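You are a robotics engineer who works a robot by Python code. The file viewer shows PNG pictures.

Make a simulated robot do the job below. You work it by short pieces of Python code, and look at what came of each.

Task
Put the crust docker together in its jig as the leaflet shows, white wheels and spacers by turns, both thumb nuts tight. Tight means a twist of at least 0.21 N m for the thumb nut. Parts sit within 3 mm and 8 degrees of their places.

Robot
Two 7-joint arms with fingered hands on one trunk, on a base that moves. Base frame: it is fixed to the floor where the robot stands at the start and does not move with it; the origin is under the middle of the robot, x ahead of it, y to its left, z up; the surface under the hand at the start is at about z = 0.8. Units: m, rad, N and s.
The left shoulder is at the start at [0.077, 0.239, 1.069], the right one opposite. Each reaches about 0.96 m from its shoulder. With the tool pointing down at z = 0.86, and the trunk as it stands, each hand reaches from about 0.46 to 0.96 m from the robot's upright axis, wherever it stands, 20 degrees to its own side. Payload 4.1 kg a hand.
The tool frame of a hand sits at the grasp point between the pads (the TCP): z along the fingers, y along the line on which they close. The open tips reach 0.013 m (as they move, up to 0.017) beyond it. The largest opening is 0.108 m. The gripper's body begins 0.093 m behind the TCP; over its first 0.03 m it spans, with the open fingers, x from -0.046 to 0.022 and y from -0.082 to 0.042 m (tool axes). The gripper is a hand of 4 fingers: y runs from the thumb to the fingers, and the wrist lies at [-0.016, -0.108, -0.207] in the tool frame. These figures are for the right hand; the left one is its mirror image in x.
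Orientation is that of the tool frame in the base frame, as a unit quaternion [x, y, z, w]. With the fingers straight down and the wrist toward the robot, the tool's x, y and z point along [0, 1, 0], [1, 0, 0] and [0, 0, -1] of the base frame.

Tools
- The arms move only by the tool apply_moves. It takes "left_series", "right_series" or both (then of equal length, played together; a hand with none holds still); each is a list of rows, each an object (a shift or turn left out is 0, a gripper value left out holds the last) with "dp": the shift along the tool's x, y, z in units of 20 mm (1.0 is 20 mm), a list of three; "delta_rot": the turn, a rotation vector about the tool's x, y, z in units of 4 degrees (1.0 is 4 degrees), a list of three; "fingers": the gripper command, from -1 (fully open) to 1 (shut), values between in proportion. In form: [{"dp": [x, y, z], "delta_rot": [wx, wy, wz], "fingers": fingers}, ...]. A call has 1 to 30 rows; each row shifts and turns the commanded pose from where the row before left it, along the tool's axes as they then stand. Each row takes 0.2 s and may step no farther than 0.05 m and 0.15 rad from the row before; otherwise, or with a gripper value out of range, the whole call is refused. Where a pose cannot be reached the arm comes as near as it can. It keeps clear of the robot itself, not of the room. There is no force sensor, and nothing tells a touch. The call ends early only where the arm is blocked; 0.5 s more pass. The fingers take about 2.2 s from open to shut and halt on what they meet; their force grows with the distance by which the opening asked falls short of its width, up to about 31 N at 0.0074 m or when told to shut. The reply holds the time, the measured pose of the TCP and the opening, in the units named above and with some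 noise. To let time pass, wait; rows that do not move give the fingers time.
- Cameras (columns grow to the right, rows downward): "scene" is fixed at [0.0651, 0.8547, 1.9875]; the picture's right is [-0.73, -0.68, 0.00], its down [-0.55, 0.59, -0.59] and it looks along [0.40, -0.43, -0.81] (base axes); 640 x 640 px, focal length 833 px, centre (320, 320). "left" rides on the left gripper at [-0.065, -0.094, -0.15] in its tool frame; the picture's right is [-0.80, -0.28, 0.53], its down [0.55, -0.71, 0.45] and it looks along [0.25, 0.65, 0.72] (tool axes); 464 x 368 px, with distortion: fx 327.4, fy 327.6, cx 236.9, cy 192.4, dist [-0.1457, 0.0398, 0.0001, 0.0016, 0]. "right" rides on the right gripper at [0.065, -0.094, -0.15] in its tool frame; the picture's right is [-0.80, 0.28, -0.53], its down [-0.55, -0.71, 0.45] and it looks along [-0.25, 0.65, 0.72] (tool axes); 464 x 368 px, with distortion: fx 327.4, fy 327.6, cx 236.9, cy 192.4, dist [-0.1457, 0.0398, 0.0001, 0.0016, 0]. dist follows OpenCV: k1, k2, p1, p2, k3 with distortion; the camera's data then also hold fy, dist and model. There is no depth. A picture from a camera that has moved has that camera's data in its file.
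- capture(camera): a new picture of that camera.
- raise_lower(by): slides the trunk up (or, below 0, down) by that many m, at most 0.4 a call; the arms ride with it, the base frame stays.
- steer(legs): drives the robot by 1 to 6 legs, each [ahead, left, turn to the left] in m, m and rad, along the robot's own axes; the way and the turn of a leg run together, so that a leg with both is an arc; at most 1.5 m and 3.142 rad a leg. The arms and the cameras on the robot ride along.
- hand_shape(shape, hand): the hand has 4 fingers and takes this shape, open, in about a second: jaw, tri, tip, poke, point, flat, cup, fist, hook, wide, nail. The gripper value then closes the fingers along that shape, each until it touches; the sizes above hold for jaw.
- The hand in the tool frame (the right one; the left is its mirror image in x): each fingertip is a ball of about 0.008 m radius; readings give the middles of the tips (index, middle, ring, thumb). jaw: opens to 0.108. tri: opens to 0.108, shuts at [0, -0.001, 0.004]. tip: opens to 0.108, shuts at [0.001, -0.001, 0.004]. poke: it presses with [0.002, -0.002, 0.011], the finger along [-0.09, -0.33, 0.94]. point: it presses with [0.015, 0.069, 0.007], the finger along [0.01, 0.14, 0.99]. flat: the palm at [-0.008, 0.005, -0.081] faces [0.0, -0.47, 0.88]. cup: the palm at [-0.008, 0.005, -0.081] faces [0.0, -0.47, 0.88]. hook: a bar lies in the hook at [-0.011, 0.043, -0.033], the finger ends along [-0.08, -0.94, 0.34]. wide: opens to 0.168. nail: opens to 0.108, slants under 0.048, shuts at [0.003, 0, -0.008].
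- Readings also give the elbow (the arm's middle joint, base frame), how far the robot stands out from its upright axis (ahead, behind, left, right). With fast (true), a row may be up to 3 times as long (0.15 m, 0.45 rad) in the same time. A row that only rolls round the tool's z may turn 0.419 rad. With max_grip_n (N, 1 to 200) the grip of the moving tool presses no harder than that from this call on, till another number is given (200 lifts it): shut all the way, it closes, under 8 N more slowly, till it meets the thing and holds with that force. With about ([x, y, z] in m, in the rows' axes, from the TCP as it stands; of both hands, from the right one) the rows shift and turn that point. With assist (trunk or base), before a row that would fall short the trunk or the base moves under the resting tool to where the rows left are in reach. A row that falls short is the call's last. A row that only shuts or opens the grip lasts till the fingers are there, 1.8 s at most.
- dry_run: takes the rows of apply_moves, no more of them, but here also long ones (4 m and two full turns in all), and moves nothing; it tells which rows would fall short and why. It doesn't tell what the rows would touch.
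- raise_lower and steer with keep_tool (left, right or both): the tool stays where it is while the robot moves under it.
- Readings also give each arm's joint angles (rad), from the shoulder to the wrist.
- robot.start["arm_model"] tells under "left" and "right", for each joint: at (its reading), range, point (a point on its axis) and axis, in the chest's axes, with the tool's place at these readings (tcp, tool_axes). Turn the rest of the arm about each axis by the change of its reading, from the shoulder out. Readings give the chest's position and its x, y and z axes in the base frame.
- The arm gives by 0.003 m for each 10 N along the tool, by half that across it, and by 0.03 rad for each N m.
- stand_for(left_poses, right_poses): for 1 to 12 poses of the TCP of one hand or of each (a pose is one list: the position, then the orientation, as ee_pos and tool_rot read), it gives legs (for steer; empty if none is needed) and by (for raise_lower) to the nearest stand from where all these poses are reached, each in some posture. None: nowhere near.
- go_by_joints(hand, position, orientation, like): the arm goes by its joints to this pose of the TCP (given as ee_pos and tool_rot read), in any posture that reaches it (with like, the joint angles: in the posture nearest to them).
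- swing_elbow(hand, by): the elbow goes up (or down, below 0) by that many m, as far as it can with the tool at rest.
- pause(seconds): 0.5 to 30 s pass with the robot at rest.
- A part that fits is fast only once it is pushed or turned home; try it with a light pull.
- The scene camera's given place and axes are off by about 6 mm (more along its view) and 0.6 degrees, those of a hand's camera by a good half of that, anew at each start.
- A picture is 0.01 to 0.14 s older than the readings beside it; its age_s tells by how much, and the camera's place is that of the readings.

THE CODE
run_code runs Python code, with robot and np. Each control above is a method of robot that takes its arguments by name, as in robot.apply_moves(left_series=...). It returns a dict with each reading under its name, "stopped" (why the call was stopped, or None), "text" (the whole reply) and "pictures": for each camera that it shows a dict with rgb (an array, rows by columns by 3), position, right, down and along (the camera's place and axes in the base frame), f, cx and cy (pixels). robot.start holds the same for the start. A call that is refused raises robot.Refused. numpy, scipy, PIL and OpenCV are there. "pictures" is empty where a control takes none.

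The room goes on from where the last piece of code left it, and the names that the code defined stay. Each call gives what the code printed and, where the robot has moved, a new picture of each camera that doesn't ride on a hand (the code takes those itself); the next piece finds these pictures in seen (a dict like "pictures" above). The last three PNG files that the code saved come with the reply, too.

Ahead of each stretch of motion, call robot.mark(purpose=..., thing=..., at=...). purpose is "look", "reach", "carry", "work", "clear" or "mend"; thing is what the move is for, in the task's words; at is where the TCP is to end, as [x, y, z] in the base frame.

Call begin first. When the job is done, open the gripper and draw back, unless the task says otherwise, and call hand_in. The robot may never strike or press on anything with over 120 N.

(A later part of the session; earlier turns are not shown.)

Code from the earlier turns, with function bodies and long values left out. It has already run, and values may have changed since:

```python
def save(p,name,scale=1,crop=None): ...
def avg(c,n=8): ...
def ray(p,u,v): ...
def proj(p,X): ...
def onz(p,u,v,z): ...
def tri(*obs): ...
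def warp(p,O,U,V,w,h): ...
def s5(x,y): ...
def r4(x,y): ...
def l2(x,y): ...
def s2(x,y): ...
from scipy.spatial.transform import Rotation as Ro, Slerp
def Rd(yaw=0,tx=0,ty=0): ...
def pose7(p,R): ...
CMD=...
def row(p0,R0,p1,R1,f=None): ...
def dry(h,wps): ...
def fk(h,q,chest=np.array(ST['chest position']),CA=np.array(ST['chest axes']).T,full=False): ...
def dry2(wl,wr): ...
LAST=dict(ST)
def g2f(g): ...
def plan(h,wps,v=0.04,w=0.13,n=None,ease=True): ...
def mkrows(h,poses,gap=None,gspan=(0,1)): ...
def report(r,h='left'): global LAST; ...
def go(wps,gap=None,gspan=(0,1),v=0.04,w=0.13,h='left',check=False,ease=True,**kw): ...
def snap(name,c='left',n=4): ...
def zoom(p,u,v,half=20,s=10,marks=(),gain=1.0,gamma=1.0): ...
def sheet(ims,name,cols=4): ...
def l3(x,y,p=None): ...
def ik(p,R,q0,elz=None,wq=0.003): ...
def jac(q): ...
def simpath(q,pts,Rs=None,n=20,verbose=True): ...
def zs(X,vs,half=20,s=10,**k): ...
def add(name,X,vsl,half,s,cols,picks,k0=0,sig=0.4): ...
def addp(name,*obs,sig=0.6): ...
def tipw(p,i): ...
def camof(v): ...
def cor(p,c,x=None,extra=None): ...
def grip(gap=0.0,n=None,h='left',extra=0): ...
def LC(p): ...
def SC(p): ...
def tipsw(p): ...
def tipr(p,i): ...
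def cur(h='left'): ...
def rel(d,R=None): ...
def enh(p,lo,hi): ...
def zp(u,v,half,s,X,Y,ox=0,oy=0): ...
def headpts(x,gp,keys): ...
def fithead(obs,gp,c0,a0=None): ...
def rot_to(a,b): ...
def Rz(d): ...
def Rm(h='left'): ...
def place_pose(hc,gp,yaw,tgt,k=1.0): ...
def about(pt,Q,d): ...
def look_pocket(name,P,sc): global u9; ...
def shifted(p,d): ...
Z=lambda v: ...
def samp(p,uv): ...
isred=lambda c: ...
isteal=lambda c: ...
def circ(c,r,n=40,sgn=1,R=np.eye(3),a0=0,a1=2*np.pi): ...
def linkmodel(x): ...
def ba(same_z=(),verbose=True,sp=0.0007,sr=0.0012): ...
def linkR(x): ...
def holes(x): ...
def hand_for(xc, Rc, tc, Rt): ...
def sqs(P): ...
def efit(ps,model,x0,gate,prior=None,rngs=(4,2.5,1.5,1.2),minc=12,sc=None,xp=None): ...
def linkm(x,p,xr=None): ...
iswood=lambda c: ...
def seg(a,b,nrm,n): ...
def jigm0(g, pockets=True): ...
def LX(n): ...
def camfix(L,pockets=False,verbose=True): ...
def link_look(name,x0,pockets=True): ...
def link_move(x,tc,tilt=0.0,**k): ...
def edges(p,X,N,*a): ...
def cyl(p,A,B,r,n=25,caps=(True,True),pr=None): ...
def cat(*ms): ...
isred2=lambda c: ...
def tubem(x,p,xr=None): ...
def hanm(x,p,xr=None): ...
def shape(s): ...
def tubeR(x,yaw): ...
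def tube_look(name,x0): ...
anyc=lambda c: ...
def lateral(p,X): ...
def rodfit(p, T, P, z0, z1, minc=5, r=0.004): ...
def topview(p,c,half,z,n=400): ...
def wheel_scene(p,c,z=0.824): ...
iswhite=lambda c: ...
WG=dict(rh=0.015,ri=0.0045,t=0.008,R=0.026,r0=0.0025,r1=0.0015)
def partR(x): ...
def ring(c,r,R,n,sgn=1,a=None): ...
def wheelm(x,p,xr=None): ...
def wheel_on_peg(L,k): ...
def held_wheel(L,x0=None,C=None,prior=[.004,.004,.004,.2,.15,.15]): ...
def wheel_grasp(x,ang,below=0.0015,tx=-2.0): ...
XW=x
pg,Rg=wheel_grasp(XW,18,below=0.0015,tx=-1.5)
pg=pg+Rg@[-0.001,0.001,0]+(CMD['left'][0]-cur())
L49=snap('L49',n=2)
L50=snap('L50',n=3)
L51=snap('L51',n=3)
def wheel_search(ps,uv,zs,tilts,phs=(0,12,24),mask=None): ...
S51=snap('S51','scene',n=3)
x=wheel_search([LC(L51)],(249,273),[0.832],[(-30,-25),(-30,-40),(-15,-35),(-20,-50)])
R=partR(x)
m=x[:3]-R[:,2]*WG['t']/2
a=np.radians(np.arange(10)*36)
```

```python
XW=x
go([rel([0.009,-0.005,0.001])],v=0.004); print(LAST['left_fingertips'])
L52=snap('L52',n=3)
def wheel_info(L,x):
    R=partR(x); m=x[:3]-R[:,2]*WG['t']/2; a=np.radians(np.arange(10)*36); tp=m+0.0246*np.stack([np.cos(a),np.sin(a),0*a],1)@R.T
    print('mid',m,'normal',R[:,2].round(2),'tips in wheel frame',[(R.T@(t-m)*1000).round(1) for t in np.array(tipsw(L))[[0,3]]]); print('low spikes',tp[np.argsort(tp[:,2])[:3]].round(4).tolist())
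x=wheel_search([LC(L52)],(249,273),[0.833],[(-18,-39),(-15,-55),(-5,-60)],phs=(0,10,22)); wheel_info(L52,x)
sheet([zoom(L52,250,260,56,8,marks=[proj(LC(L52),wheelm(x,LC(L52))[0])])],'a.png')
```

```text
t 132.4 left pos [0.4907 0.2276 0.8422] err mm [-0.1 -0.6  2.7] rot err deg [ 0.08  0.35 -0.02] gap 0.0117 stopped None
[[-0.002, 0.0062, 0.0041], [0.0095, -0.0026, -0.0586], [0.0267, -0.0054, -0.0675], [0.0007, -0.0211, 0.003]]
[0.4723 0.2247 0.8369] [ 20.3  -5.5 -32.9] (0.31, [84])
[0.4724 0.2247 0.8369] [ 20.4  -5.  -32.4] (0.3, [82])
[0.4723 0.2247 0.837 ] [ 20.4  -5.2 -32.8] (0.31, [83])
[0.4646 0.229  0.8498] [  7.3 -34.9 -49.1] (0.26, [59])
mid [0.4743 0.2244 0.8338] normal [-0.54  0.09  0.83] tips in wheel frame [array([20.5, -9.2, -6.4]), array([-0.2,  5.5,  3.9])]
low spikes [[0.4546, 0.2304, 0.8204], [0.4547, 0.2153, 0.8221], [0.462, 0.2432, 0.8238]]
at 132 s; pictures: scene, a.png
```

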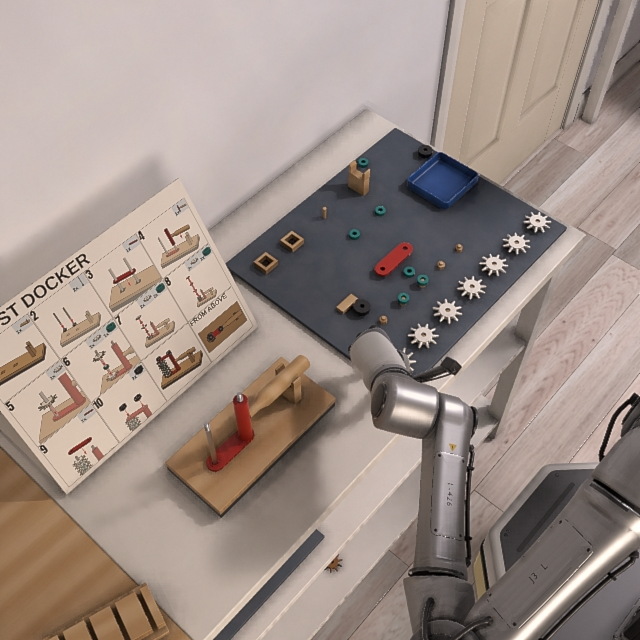

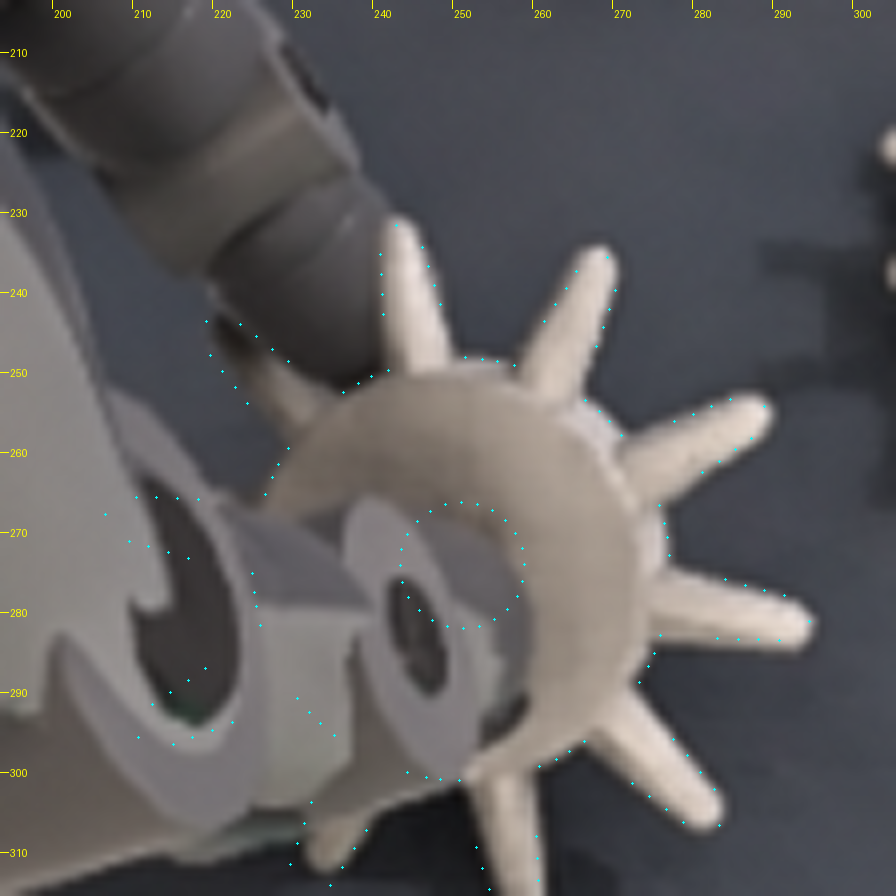

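```python
go([rel([0,0,0.005])],gap=0.02,v=0.003,max_grip_n=30)
grip(0.052)
go([rel(-CMD['left'][1][:,2]*0.025)],v=0.015)
L53=snap('L53',n=4); S53=snap('S53','scene',n=3)
sheet([zoom(L53,255,265,56,8),zoom(S53,400,360,28,16)],'a.png')
```

```text
t 133.5 left pos [0.4901 0.2272 0.8457] err mm [-0.7 -1.   1.2] rot err deg [0.02 0.05 0.13] gap 0.0224 stopped None
t 134.5 left pos [0.4903 0.2273 0.8458] err mm [-0.5 -0.9  1.3] rot err deg [0.02 0.05 0.13] gap 0.0509 stopped None
  tips [[-0.0007, 0.033, 0.0038], [0.0092, -0.0036, -0.0504], [0.0266, -0.0076, -0.06], [0.0028, -0.0343, 0.0034]]
t 135.5 left pos [0.4884 0.2407 0.8673] err mm [-0.3 -0.5  1.5] rot err deg [0.02 0.05 0.13] gap 0.0513 stopped None
at 135 s; pictures: scene, a.png
```

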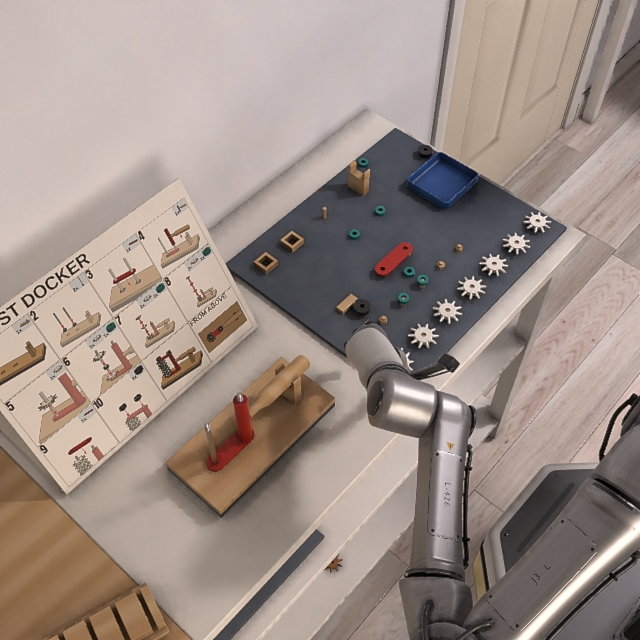

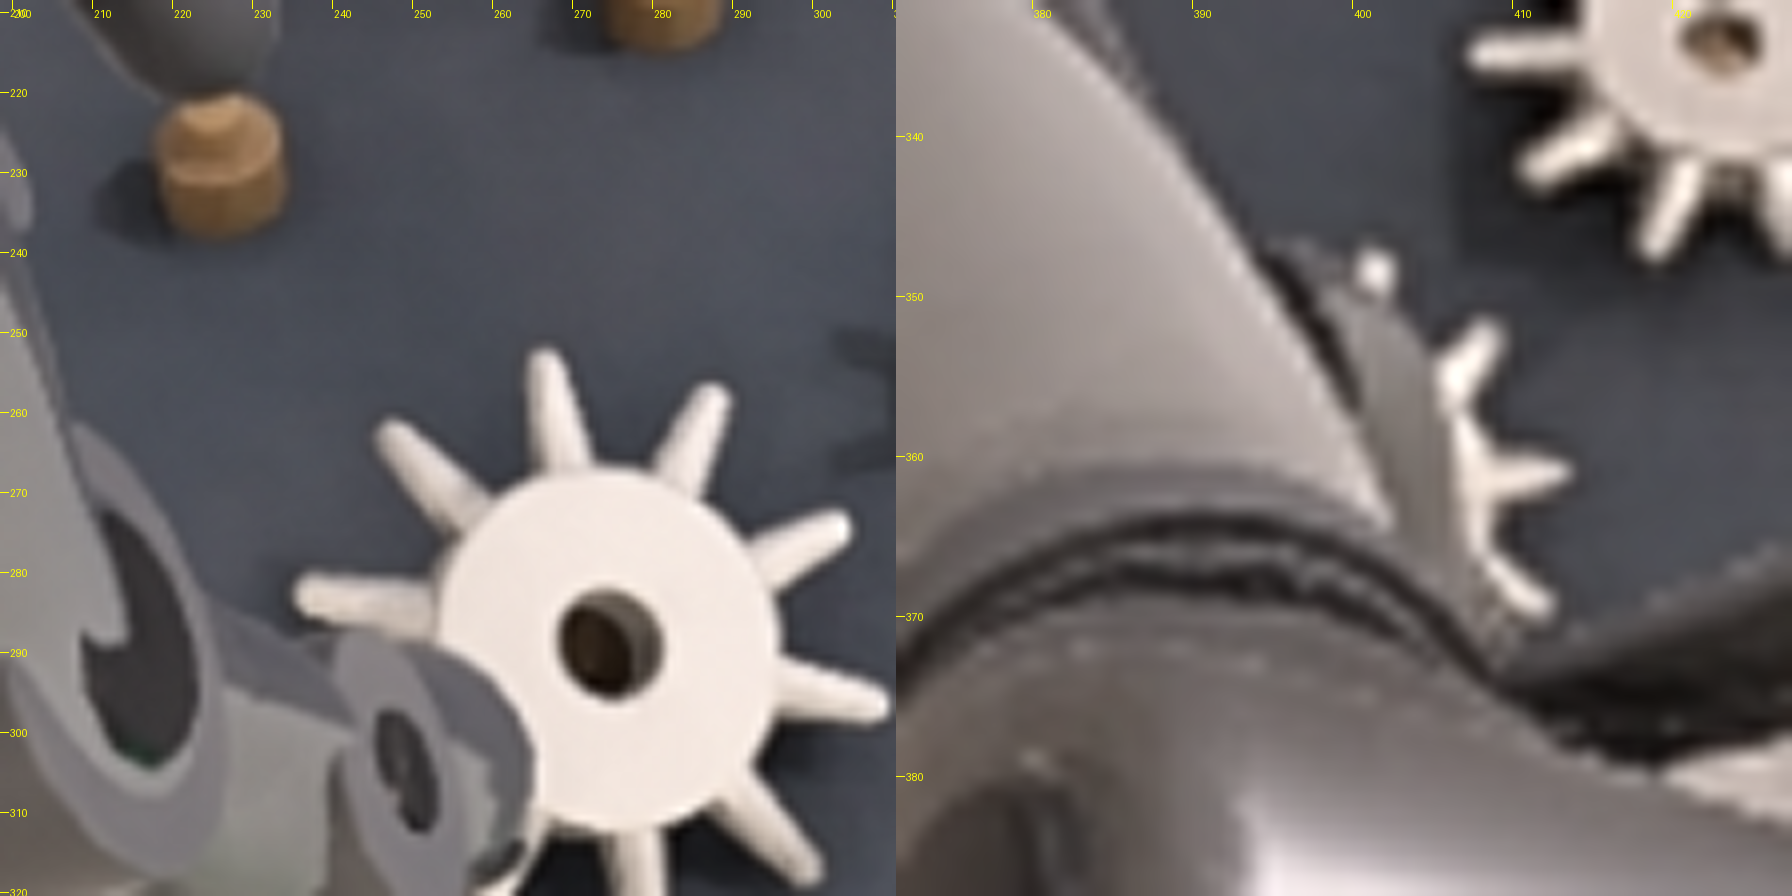

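```python
x=wheel_search([LC(L53)],(275,289),[0.829],[(0,-30),(10,-25),(-10,-30),(15,-15)],phs=(0,12,24)); wheel_info(L53,x); XW=x
x2=efit([LC(L53),SC(S53)],wheelm,x,iswhite,prior=[.006,.006,.006,.3,.4,.4],rngs=(2.5,1.5,1.2),minc=8); print(x2[:3],np.degrees(x2[3:]),efit.rms,efit.n)
R=partR(x); m=x[:3]-R[:,2]*WG['t']/2
for ang in np.arange(18,360,36):
    d=R@[np.cos(np.radians(ang)),np.sin(np.radians(ang)),0]; print(ang,'yaw',round(np.degrees(np.arctan2(d[1],d[0]))),'slope',d[2].round(2),'z at 28mm',(m+d*0.028)[2].round(4))
sheet([zoom(L53,265,280,56,8,marks=[proj(LC(L53),wheelm(x,LC(L53))[0])]),zoom(S53,400,360,28,16,marks=[proj(SC(S53),wheelm(x,SC(S53))[0])])],'a.png')
```

```text
[0.4753 0.2208 0.8287] [-14.3   5.3 -31.5] (0.07, [139])
[0.4753 0.2208 0.8287] [-14.3   5.3 -31.5] (0.08, [139])
[0.4753 0.2208 0.8287] [ 21.7   5.3 -31.5] (0.08, [139])
[0.4752 0.2208 0.8287] [-14.3   5.3 -31.5] (0.08, [139])
mid [0.4772 0.2211 0.8256] normal [-0.52 -0.09  0.85] tips in wheel frame [array([54.7, 29.5, 14.4]), array([-9.4, 26.8, 35.2])]
low spikes [[0.4579, 0.2126, 0.8128], [0.4567, 0.2278, 0.8137], [0.4665, 0.2007, 0.8169]]
[0.4754 0.2207 0.8284] [-14.2668   5.2499 -31.5932] 0.14 [138, 89]
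18 yaw 3 slope 0.53 z at 28mm 0.8403
54 yaw 44 slope 0.46 z at 28mm 0.8384
90 yaw 79 slope 0.21 z at 28mm 0.8316
126 yaw 110 slope -0.11 z at 28mm 0.8225
162 yaw 143 slope -0.39 z at 28mm 0.8145
198 yaw -177 slope -0.53 z at 28mm 0.8108
234 yaw -136 slope -0.46 z at 28mm 0.8127
270 yaw -101 slope -0.21 z at 28mm 0.8196
306 yaw -70 slope 0.11 z at 28mm 0.8287
342 yaw -37 slope 0.39 z at 28mm 0.8366
at 135 s; pictures: a.png
```

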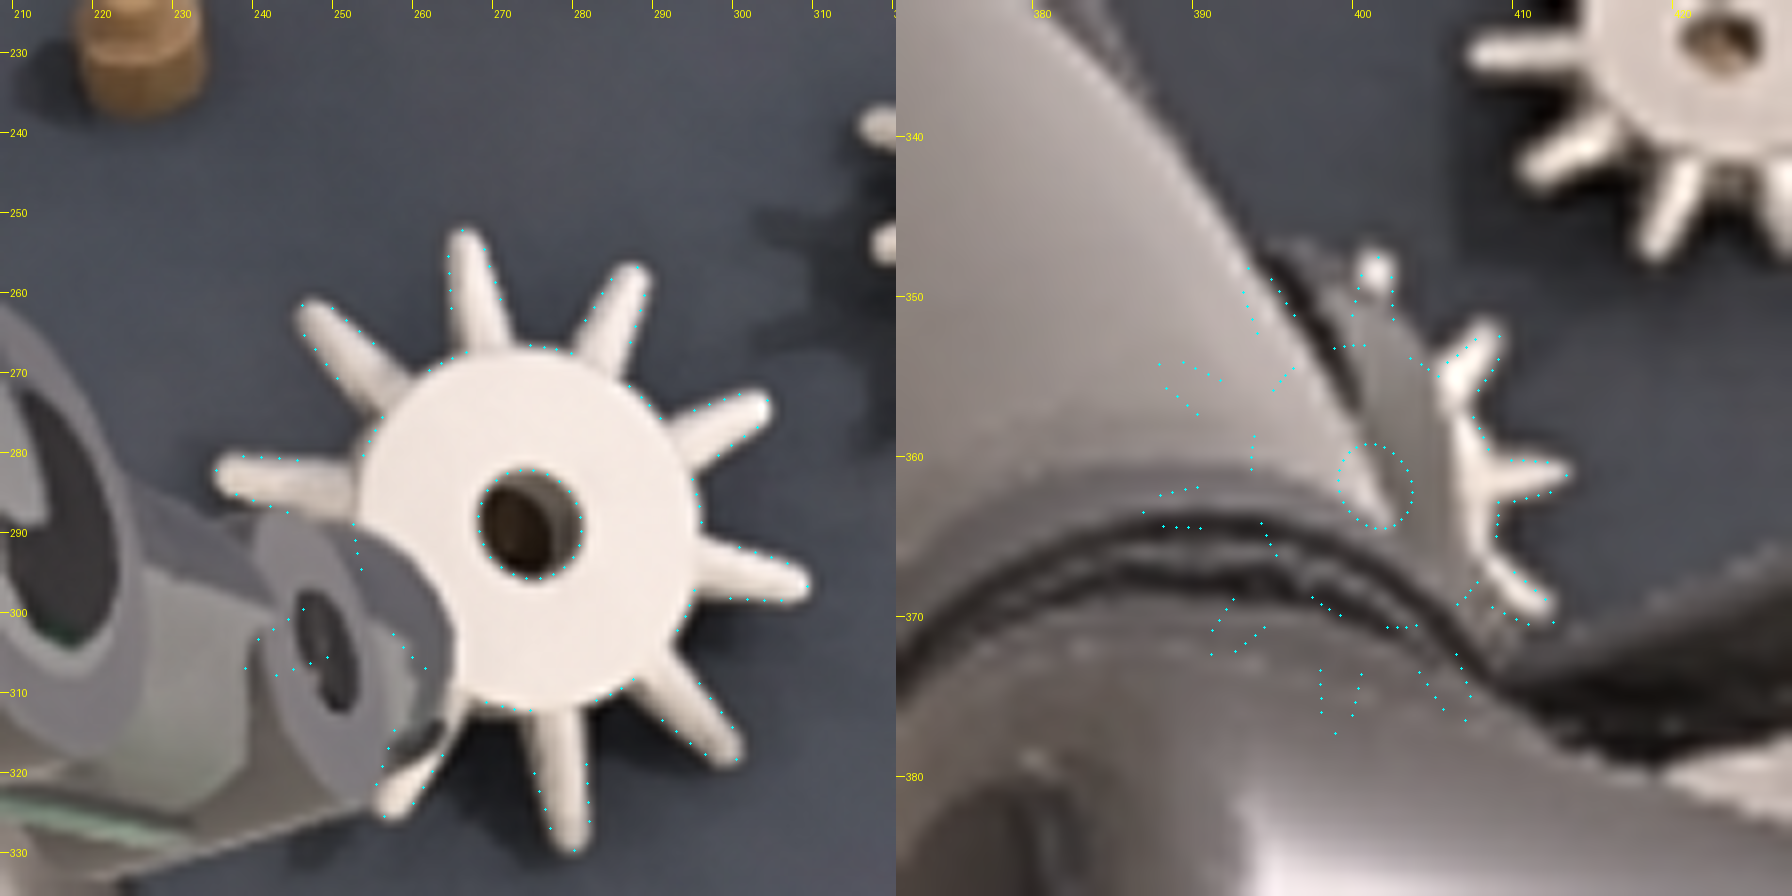

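```python
pg,Rg=wheel_grasp(XW,306,below=0.0025,tx=-2.0); pg=pg+Rg@[-0.0015,0.001,0]; print(pg,Rg.round(2))
print('thumb',pg+Rg@[0.003,-0.032,0.0032],'index',pg+Rg@[0,0.032,0.004])
for up in(0.06,0.10,0.14,0.18):
    q,e,el=ik(pg-[0,0,up],Rg,np.array([0.5,1.2,-0.7,2.3,1.2,-1.2,0.])); print(up,q.round(2),round(e,4),(el+[0,0,up]).round(2))
print(dry('left',[(pg-Rg[:,2]*0.04,Rg),(pg,Rg)])['text'])
# peg height from the empty pegs
p=LC(L53); print(onz(p,225,225.5,0.82),[proj(p,np.r_[onz(p,225,225.5,0.8118+h)[:2],0.8118])for h in(0.006,0.008,0.01)])
```

```text
[0.4761 0.2196 0.8254] [[ 0.78  0.32  0.53]
 [ 0.34 -0.94  0.06]
 [ 0.52  0.14 -0.84]]
thumb [0.4699 0.2508 0.8197] index [0.4884 0.1899 0.8265]
0.06 [ 0.22  1.25 -0.81  2.51  0.3  -0.72  0.1 ] 0.0 [0.15 0.59 1.  ]
0.1 [ 0.02  0.99 -0.59  2.46  0.43 -0.83 -0.25] 0.0 [0.1  0.55 0.95]
0.14 [-0.02  0.94 -0.62  2.38  0.39 -0.76 -0.31] 0.0 [0.09 0.54 0.97]
0.18 [-0.05  0.89 -0.65  2.29  0.36 -0.69 -0.36] 0.0 [0.08 0.53 0.99]
every row is in reach
left fingertips at the last pose, as now bent (base frame): [[0.489, 0.188, 0.827], [0.455, 0.223, 0.873], [0.463, 0.232, 0.889], [0.469, 0.252, 0.82]]
[0.5577 0.2239 0.82  ] [array([225.9272, 230.431 ]), array([226.2436, 232.1121]), array([226.5638, 233.8124])]
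at 135 s; pictures: scene
```

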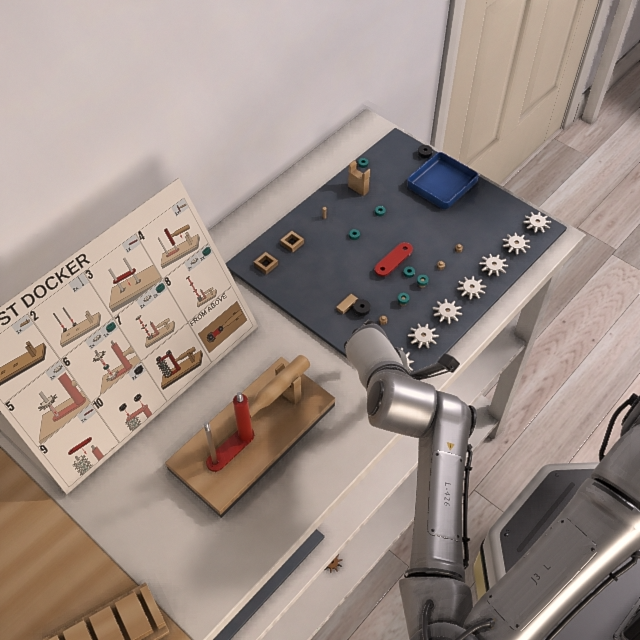

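```python
def trunk(by):
    r=robot.raise_lower(by=by)
    for h in CMD: CMD[h][0]=CMD[h][0]+[0,0,by]
    report(r); print(r['chest position'])
trunk(0.06)
go([(pg-Rg[:,2]*0.03,Rg)],check=True,w=0.11); print(LAST['left_joint angles'],LAST['left_elbow'],LAST['left_fingertips'])
L54=snap('L54',n=4); C=LC(L54); edges.inner=True
x=efit([C],wheelm,XW,iswhite,prior=[.006,.006,.006,.3,.4,.4],rngs=(6,4,2.5,1.5,1.2),minc=8); print(x[:3],np.degrees(x[3:]).round(1),efit.rms,efit.n); wheel_info(L54,x)
sheet([zoom(L54,255,265,50,9,marks=[proj(C,wheelm(x,C)[0])])],'a.png')
```

```text
t 136.8 left pos [0.4889 0.2408 0.9267] err mm [ 0.2 -0.4  0.9] rot err deg [0.02 0.05 0.13] gap 0.0513 stopped None
[0.003, 0.0002, 1.1879]
t 140.0 left pos [0.4597 0.2164 0.8509] err mm [-0.4 -1.6  0.2] rot err deg [ 0.12 -0.28  0.04] gap 0.0513 stopped None
[0.147, 1.218, -0.862, 2.48, 0.154, -0.681, 0.127] [0.1298, 0.5898, 1.0399] [[-0.0007, 0.033, 0.0038], [0.0092, -0.0036, -0.0504], [0.0266, -0.0076, -0.06], [0.0028, -0.0343, 0.0034]]
[0.4774 0.2213 0.8275] [-14.8   4.1 -31.2] 0.11 [135]
mid [0.4794 0.2215 0.8243] normal [-0.52 -0.07  0.85] tips in wheel frame [array([ 16.9, -30.7,  30. ]), array([-20. ,  25.7,  29.2])]
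low spikes [[0.4599, 0.2131, 0.8118], [0.4589, 0.2283, 0.8124], [0.4683, 0.2012, 0.816]]
at 140 s; pictures: scene, a.png
```

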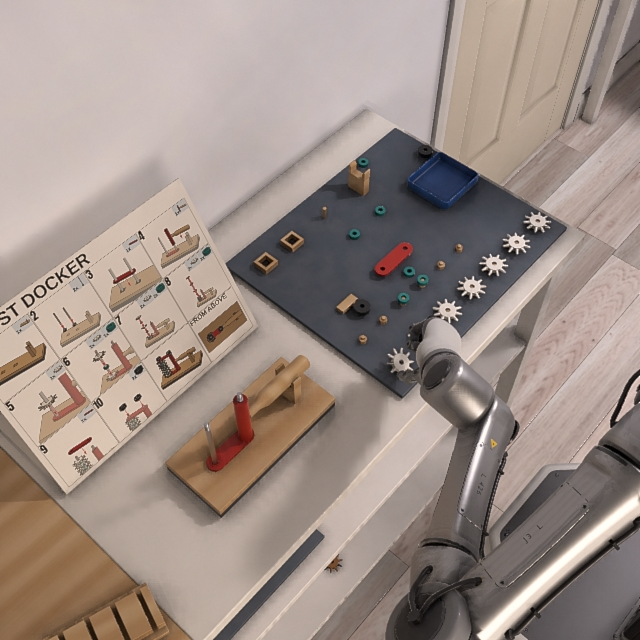

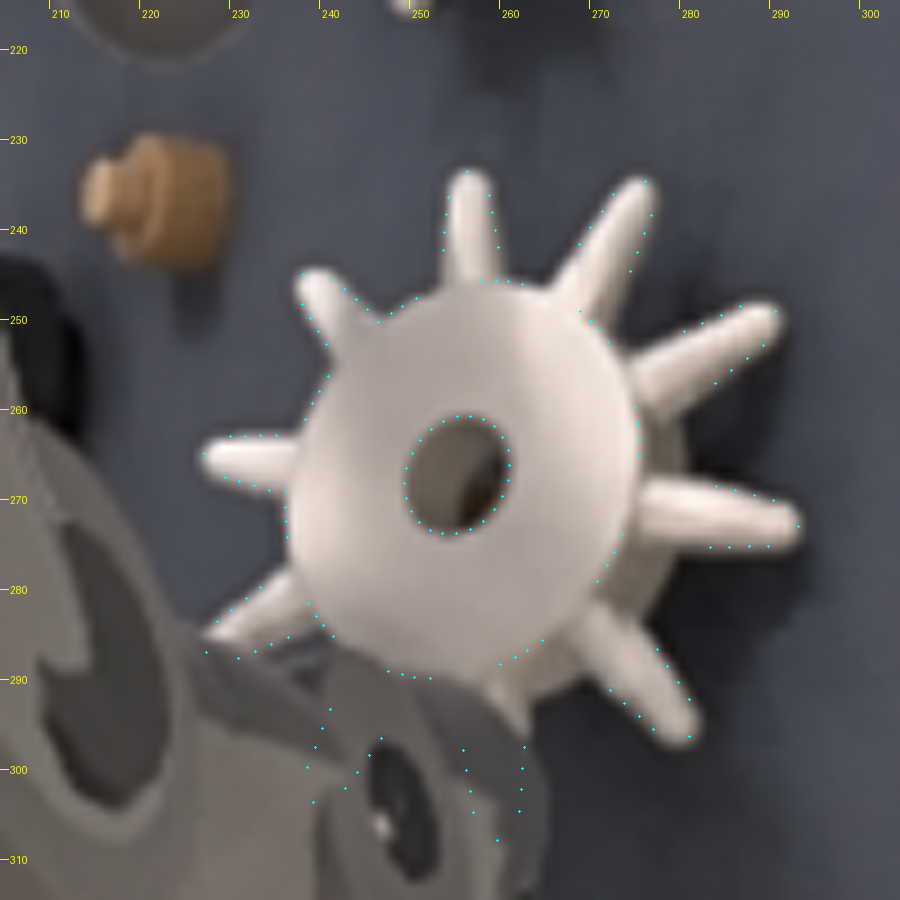

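```python
pc=pg+[0.0006,0.002,0.0004]
go([(pc-Rg[:,2]*0.012,Rg),(pc,Rg)],v=0.01); print(LAST['left_fingertips'])
L55=snap('L55',n=3); S55=snap('S55','scene',n=3); C=LC(L55)
x=efit([C,SC(S55)],wheelm,XW,iswhite,prior=[.006,.006,.006,.3,.4,.4],rngs=(4,2.5,1.5,1.2),minc=8); print(x[:3],np.degrees(x[3:]).round(1),efit.rms,efit.n); wheel_info(L55,x)
x1=efit([C],wheelm,XW,iswhite,prior=[.006,.006,.006,.3,.4,.4],rngs=(4,2.5,1.5,1.2),minc=8); print(x1[:3],np.degrees(x1[3:]).round(1),efit.rms,efit.n); wheel_info(L55,x1)
sheet([zoom(L55,240,255,56,8,marks=[proj(C,wheelm(x,C)[0])]),zoom(S55,400,360,28,16,marks=[proj(SC(S55),wheelm(x,SC(S55))[0])]+list(proj(SC(S55),tipsw(L55))))],'a.png')
```

```text
t 141.2 left pos [0.4767 0.2206 0.826 ] err mm [ 0.  -1.   0.2] rot err deg [-0.04 -0.19  0.11] gap 0.0513 stopped None
[[-0.0007, 0.033, 0.0038], [0.0092, -0.0036, -0.0504], [0.0266, -0.0076, -0.06], [0.0028, -0.0343, 0.0034]]
[0.4772 0.2192 0.8278] [-14.9   3.8 -31.9] 0.19 [120, 49]
mid [0.4791 0.2194 0.8246] normal [-0.53 -0.06  0.85] tips in wheel frame [array([ 17.4, -26.1,  -1.1]), array([-19.7,  30.2,  -1.4])]
low spikes [[0.4598, 0.211, 0.8119], [0.4588, 0.2262, 0.8125], [0.4682, 0.199, 0.8163]]
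[0.4757 0.2197 0.8285] [-14.8   4.2 -31.4] 0.12 [121]
mid [0.4776 0.22   0.8253] normal [-0.52 -0.07  0.85] tips in wheel frame [array([ 18.5, -26.5,  -2.2]), array([-18.6,  29.8,  -3. ])]
low spikes [[0.4582, 0.2116, 0.8127], [0.4572, 0.2267, 0.8134], [0.4667, 0.1996, 0.8169]]
at 141 s; pictures: scene, a.png
```

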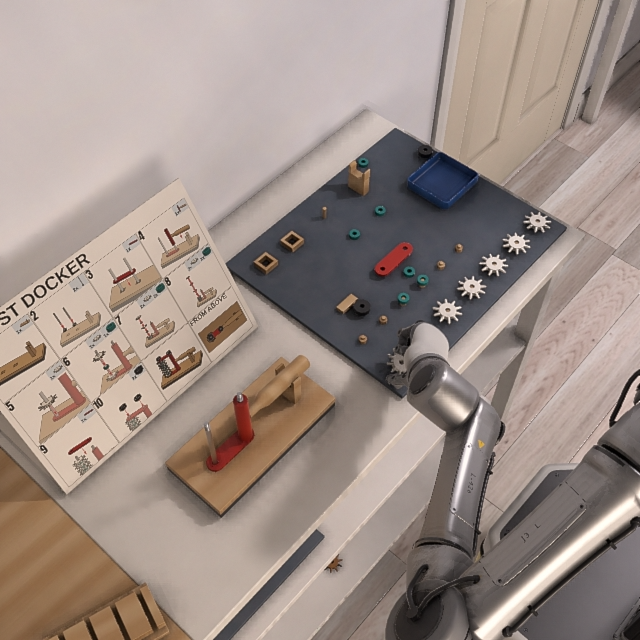

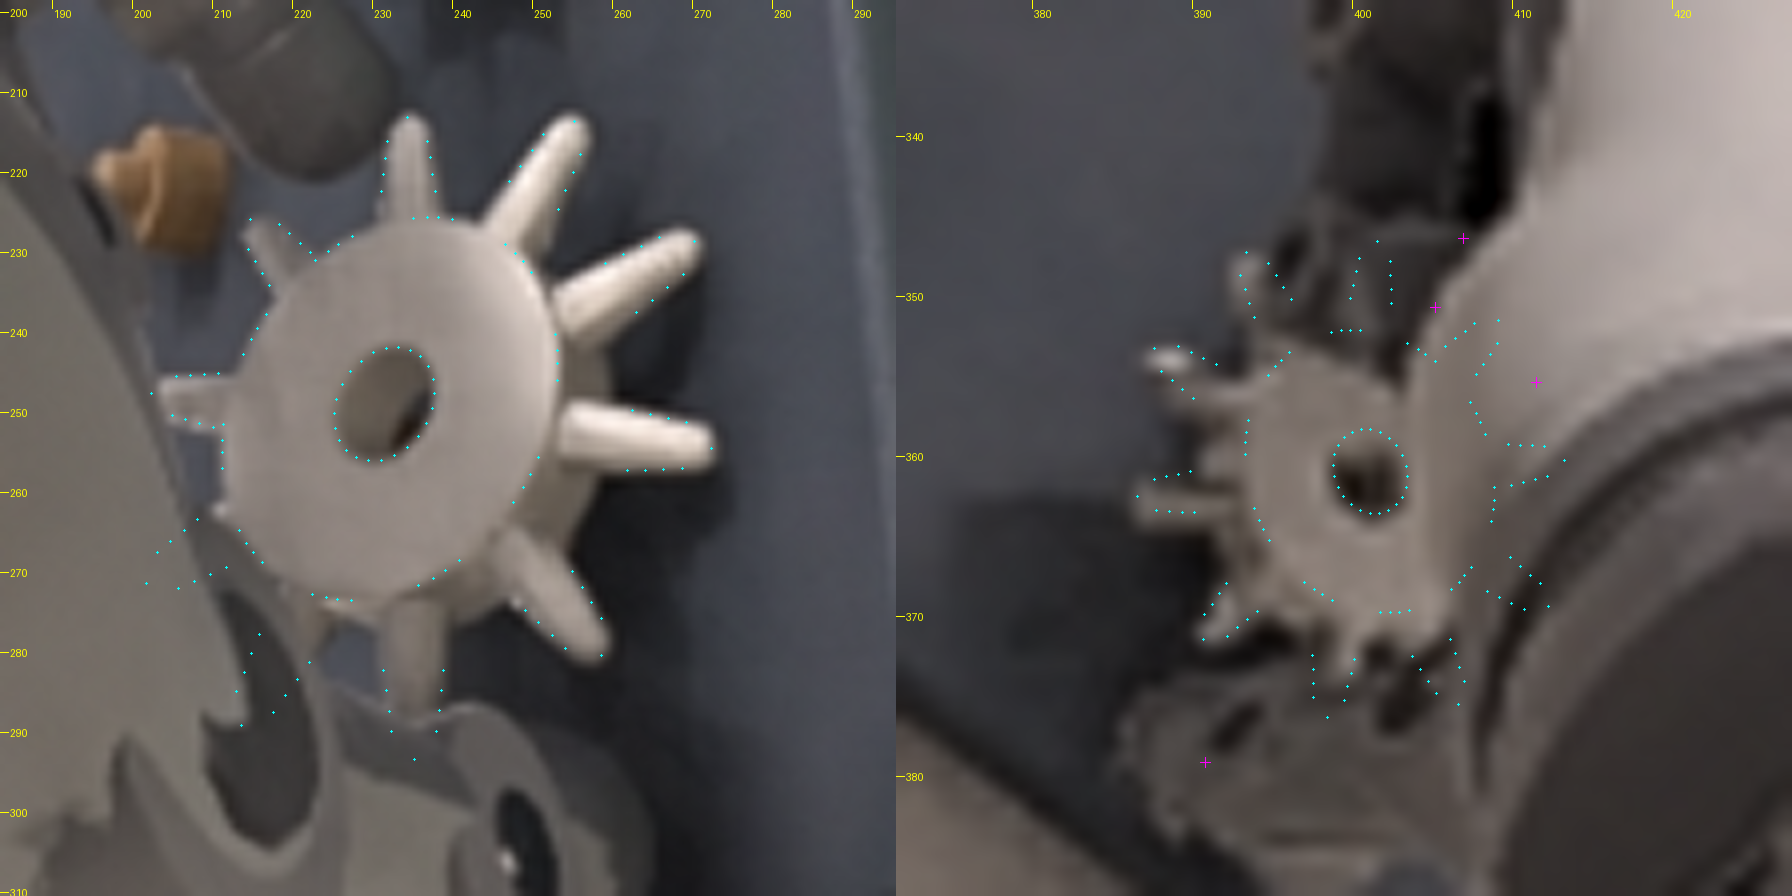

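```python
R_=CMD['left'][1]
go([(CMD['left'][0]+R_@[0,0.0015,0.001],R_@Ro.from_euler('z',-2,degrees=True).as_matrix())])
grip(0,6,extra=3)
L56=snap('L56',n=3); C=LC(L56)
x=efit([C],wheelm,x1,iswhite,prior=[.006,.006,.006,.3,.4,.4],rngs=(5,4,2.5,1.5,1.2),minc=8); print(x[:3],np.degrees(x[3:]).round(1),efit.rms,efit.n); wheel_info(L56,x)
sheet([zoom(L56,240,255,56,8,marks=[proj(C,wheelm(x,C)[0])])],'a.png')
```

```text
t 141.7 left pos [0.4785 0.2191 0.8274] err mm [ 0.8 -1.2  2.3] rot err deg [ 0.19  0.16 -0.13] gap 0.0517 stopped None
t 143.4 left pos [0.4778 0.2188 0.8271] err mm [ 0.1 -1.5  2. ] rot err deg [ 0.07  0.03 -0.05] gap 0.032 stopped None
  tips [[0.0001, 0.0222, 0.005], [0.0092, -0.0036, -0.0504], [0.0266, -0.0076, -0.06], [0.0033, -0.0316, 0.0034]]
[0.477  0.2201 0.8288] [-13.8   9.5 -30.3] 0.16 [105]
mid [0.4788 0.2207 0.8257] normal [-0.5  -0.16  0.85] tips in wheel frame [array([ 14.5, -19.2,  -0.6]), array([-16.6,  24.7,  -4.7])]
low spikes [[0.4596, 0.2125, 0.8127], [0.458, 0.2275, 0.8146], [0.4685, 0.2007, 0.8158]]
at 143 s; pictures: scene, a.png
```

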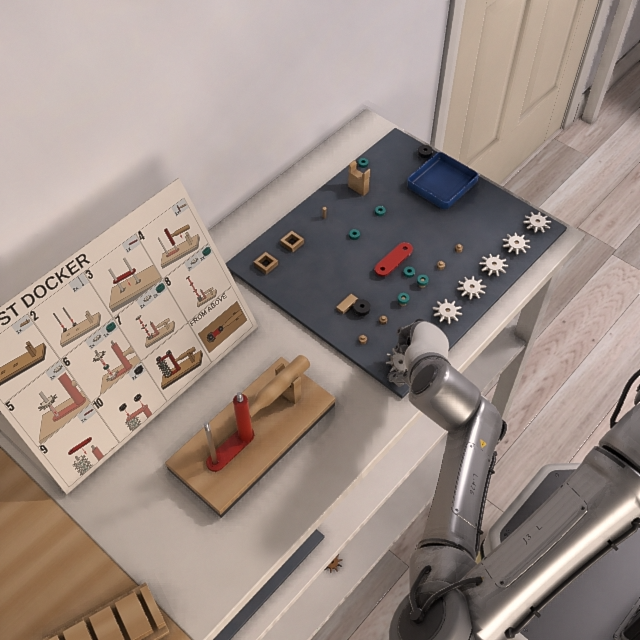

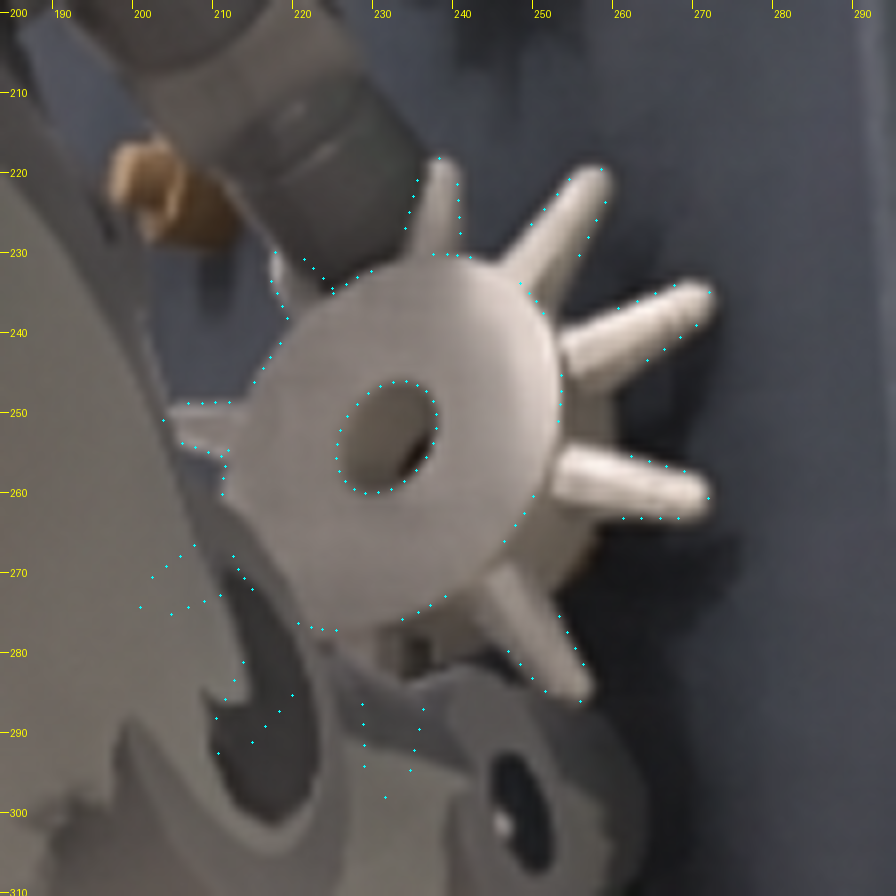

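```python
import inspect
L=snap('Lc0'); S=snap('Sc0','scene')
save(L,'a.png',2); save(S,'b.png',1.5)
```

```text
at 143 s; pictures: a.png, b.png
```

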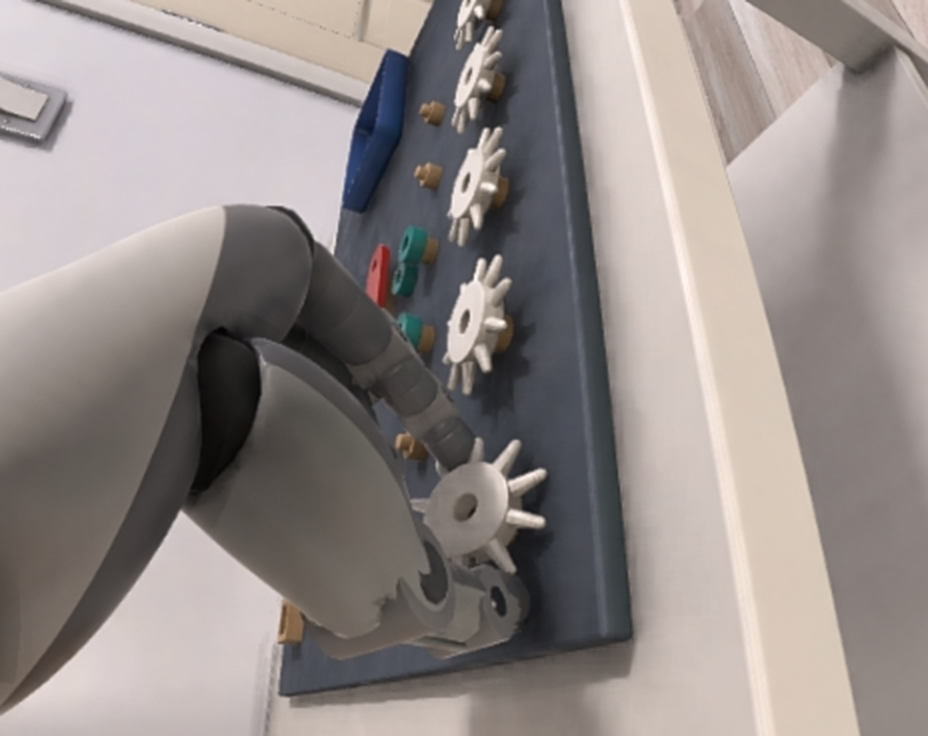

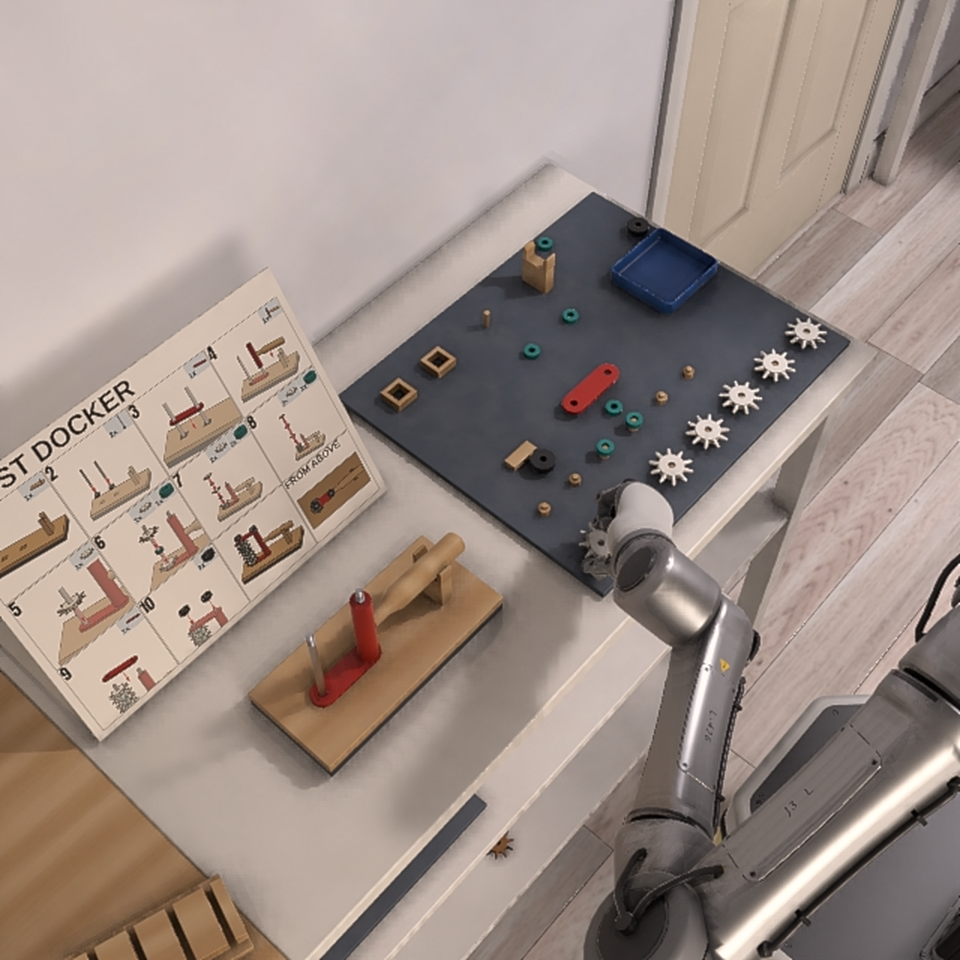

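```python
robot.mark(purpose='carry',thing='white wheel 1',at=[0.568,0.556,0.965])
n=partR(x)[:,2]; d=(n+[0,0,1.]); d/=np.linalg.norm(d)
p0=CMD['left'][0].copy()
go([rel(d*0.016)],v=0.005)
L=snap('Lc1')
x1=x.copy(); x1[:3]+=d*0.014
x1=held_wheel(L,x1,prior=[.005,.005,.005,.3,.3,.3]); wheel_info(L,x1)
print(LAST['left_fingertips'])
sheet([zoom(L,235,250,55,8,gamma=.8,marks=[proj(LC(L),wheelm(x1,LC(L))[0])]),zoom(L,235,250,55,8,gamma=.8)],'a.png')
```

```text
t 144.9 left pos [0.4731 0.2169 0.84  ] err mm [-0.4 -2.1 -0.5] rot err deg [-0.04  0.25  0.16] gap 0.0214 stopped None
held [0.4726 0.2211 0.842 ] [ -6.3  14.4 -18.7] 0.32 [36] in tool mm [ 2.2 -3.8 -1.8]
mid [0.4737 0.222  0.8386] normal [-0.32 -0.24  0.92] tips in wheel frame [array([  7.4, -16.2,   0.3]), array([-13.3,  23.7,  -8. ])]
low spikes [[0.454, 0.2111, 0.8289], [0.465, 0.2007, 0.8299], [0.4505, 0.2256, 0.8315]]
[[-0.0011, 0.0124, 0.0057], [0.0091, -0.004, -0.0576], [0.0274, -0.0066, -0.0668], [0.0029, -0.033, 0.0027]]
at 145 s; pictures: scene, a.png
```

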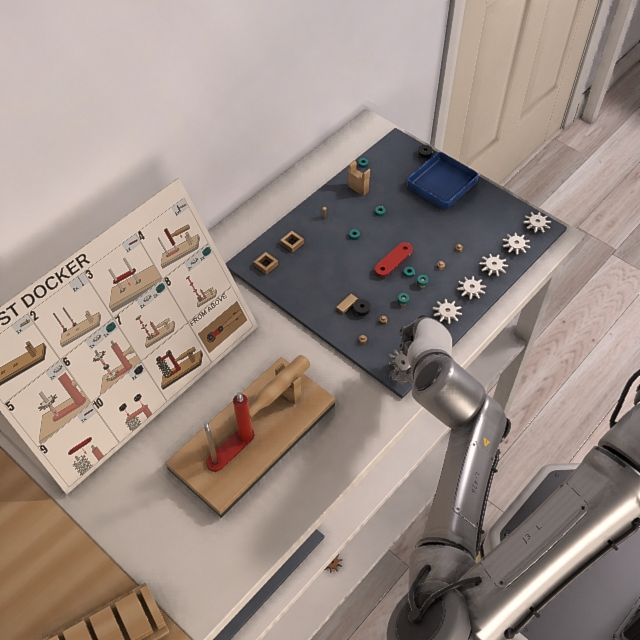

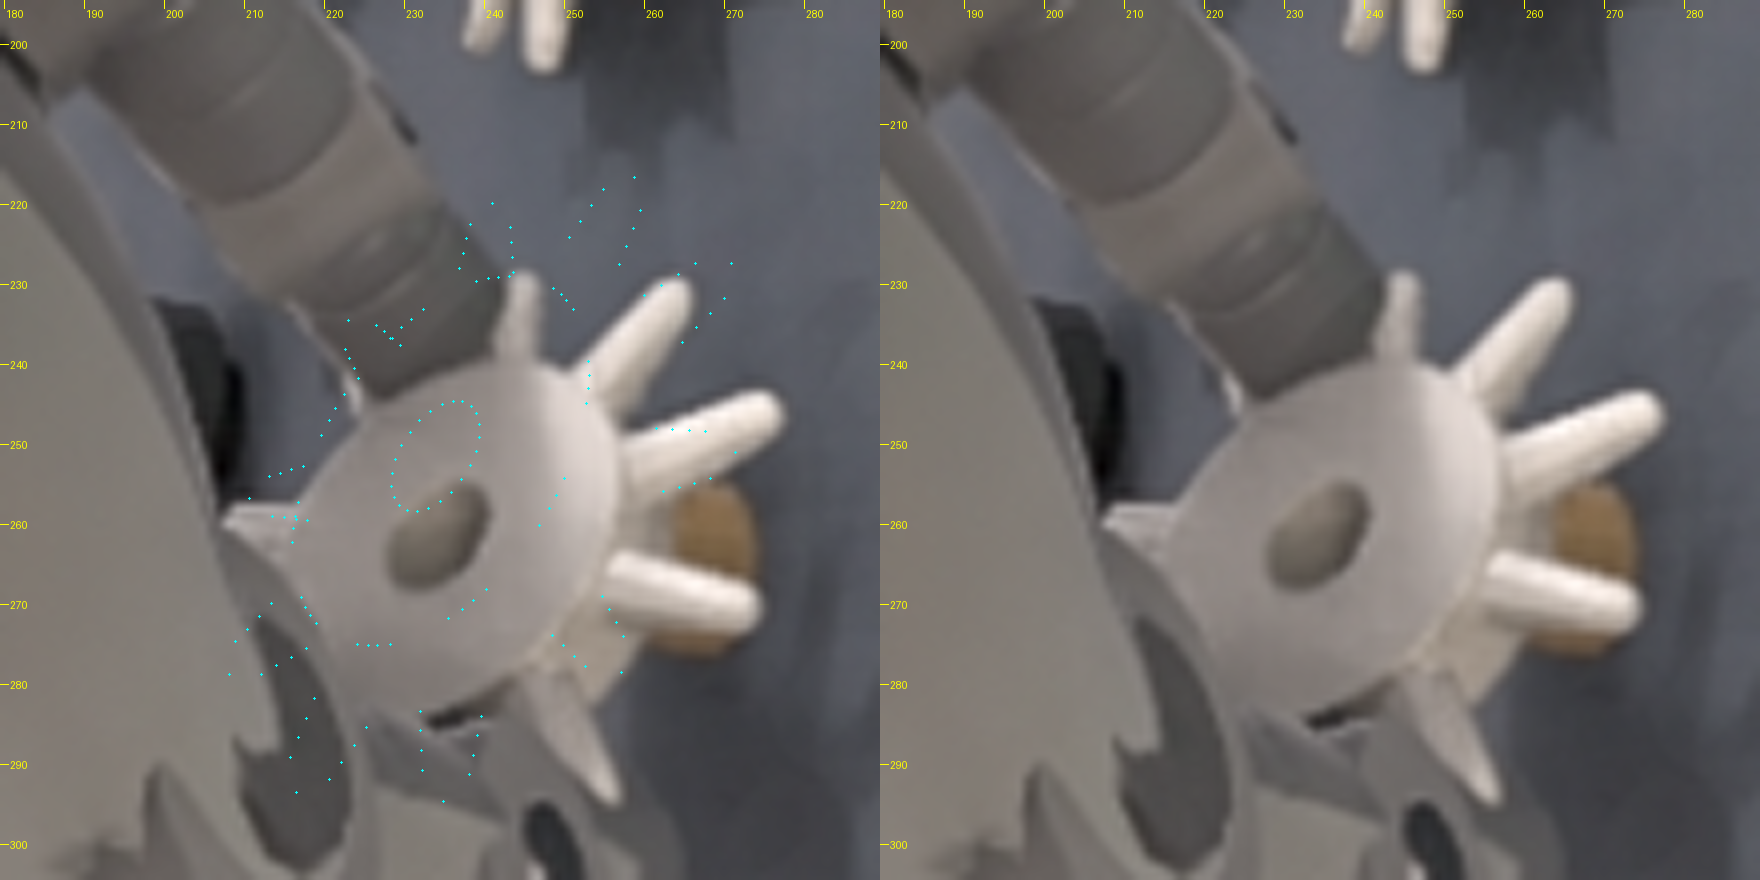

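```python
C=LC(L); S=snap('Sc1','scene')
x1=wheel_search([C],(233.5,261.5),[0.838,0.842,0.846],[(9,-30),(0,-20),(15,-35)]); wheel_info(L,x1)
Rt=L['cmd'][1]
print('in tool',Rt.T@(x1[:3]-cur()),'normal in tool',Rt.T@partR(x1)[:,2], efit.rms, efit.n)
sheet([zoom(L,235,255,50,8,gamma=.8,marks=[proj(C,wheelm(x1,C)[0])]),zoom(S,*proj(SC(S),x1[:3]),25,16,gamma=.8,marks=[proj(SC(S),wheelm(x1,SC(S))[0])])],'a.png')
```

```text
[0.4694 0.2282 0.8432] [ 23.2  17.7 -28.3] (0.15, [93])
[0.4694 0.2282 0.8432] [ 23.2  17.7 -28.3] (0.15, [93])
[0.4695 0.2281 0.8432] [ 23.2  17.6 -28.3] (0.16, [93])
[0.4695 0.2281 0.8432] [ 23.2  17.7 -28.3] (0.16, [93])
mid [0.4711 0.2292 0.8402] normal [-0.47 -0.29  0.84] tips in wheel frame [array([ -2.7, -25.5,  -0. ]), array([-2. , 19.5, -8. ])]
low spikes [[0.4519, 0.2217, 0.8268], [0.4616, 0.21, 0.8281], [0.4496, 0.2362, 0.8306]]
in tool [ 0.0031 -0.0112 -0.0041] normal in tool [-0.0417  0.2398 -0.9699] 0.17 [94]
at 145 s; pictures: a.png
```

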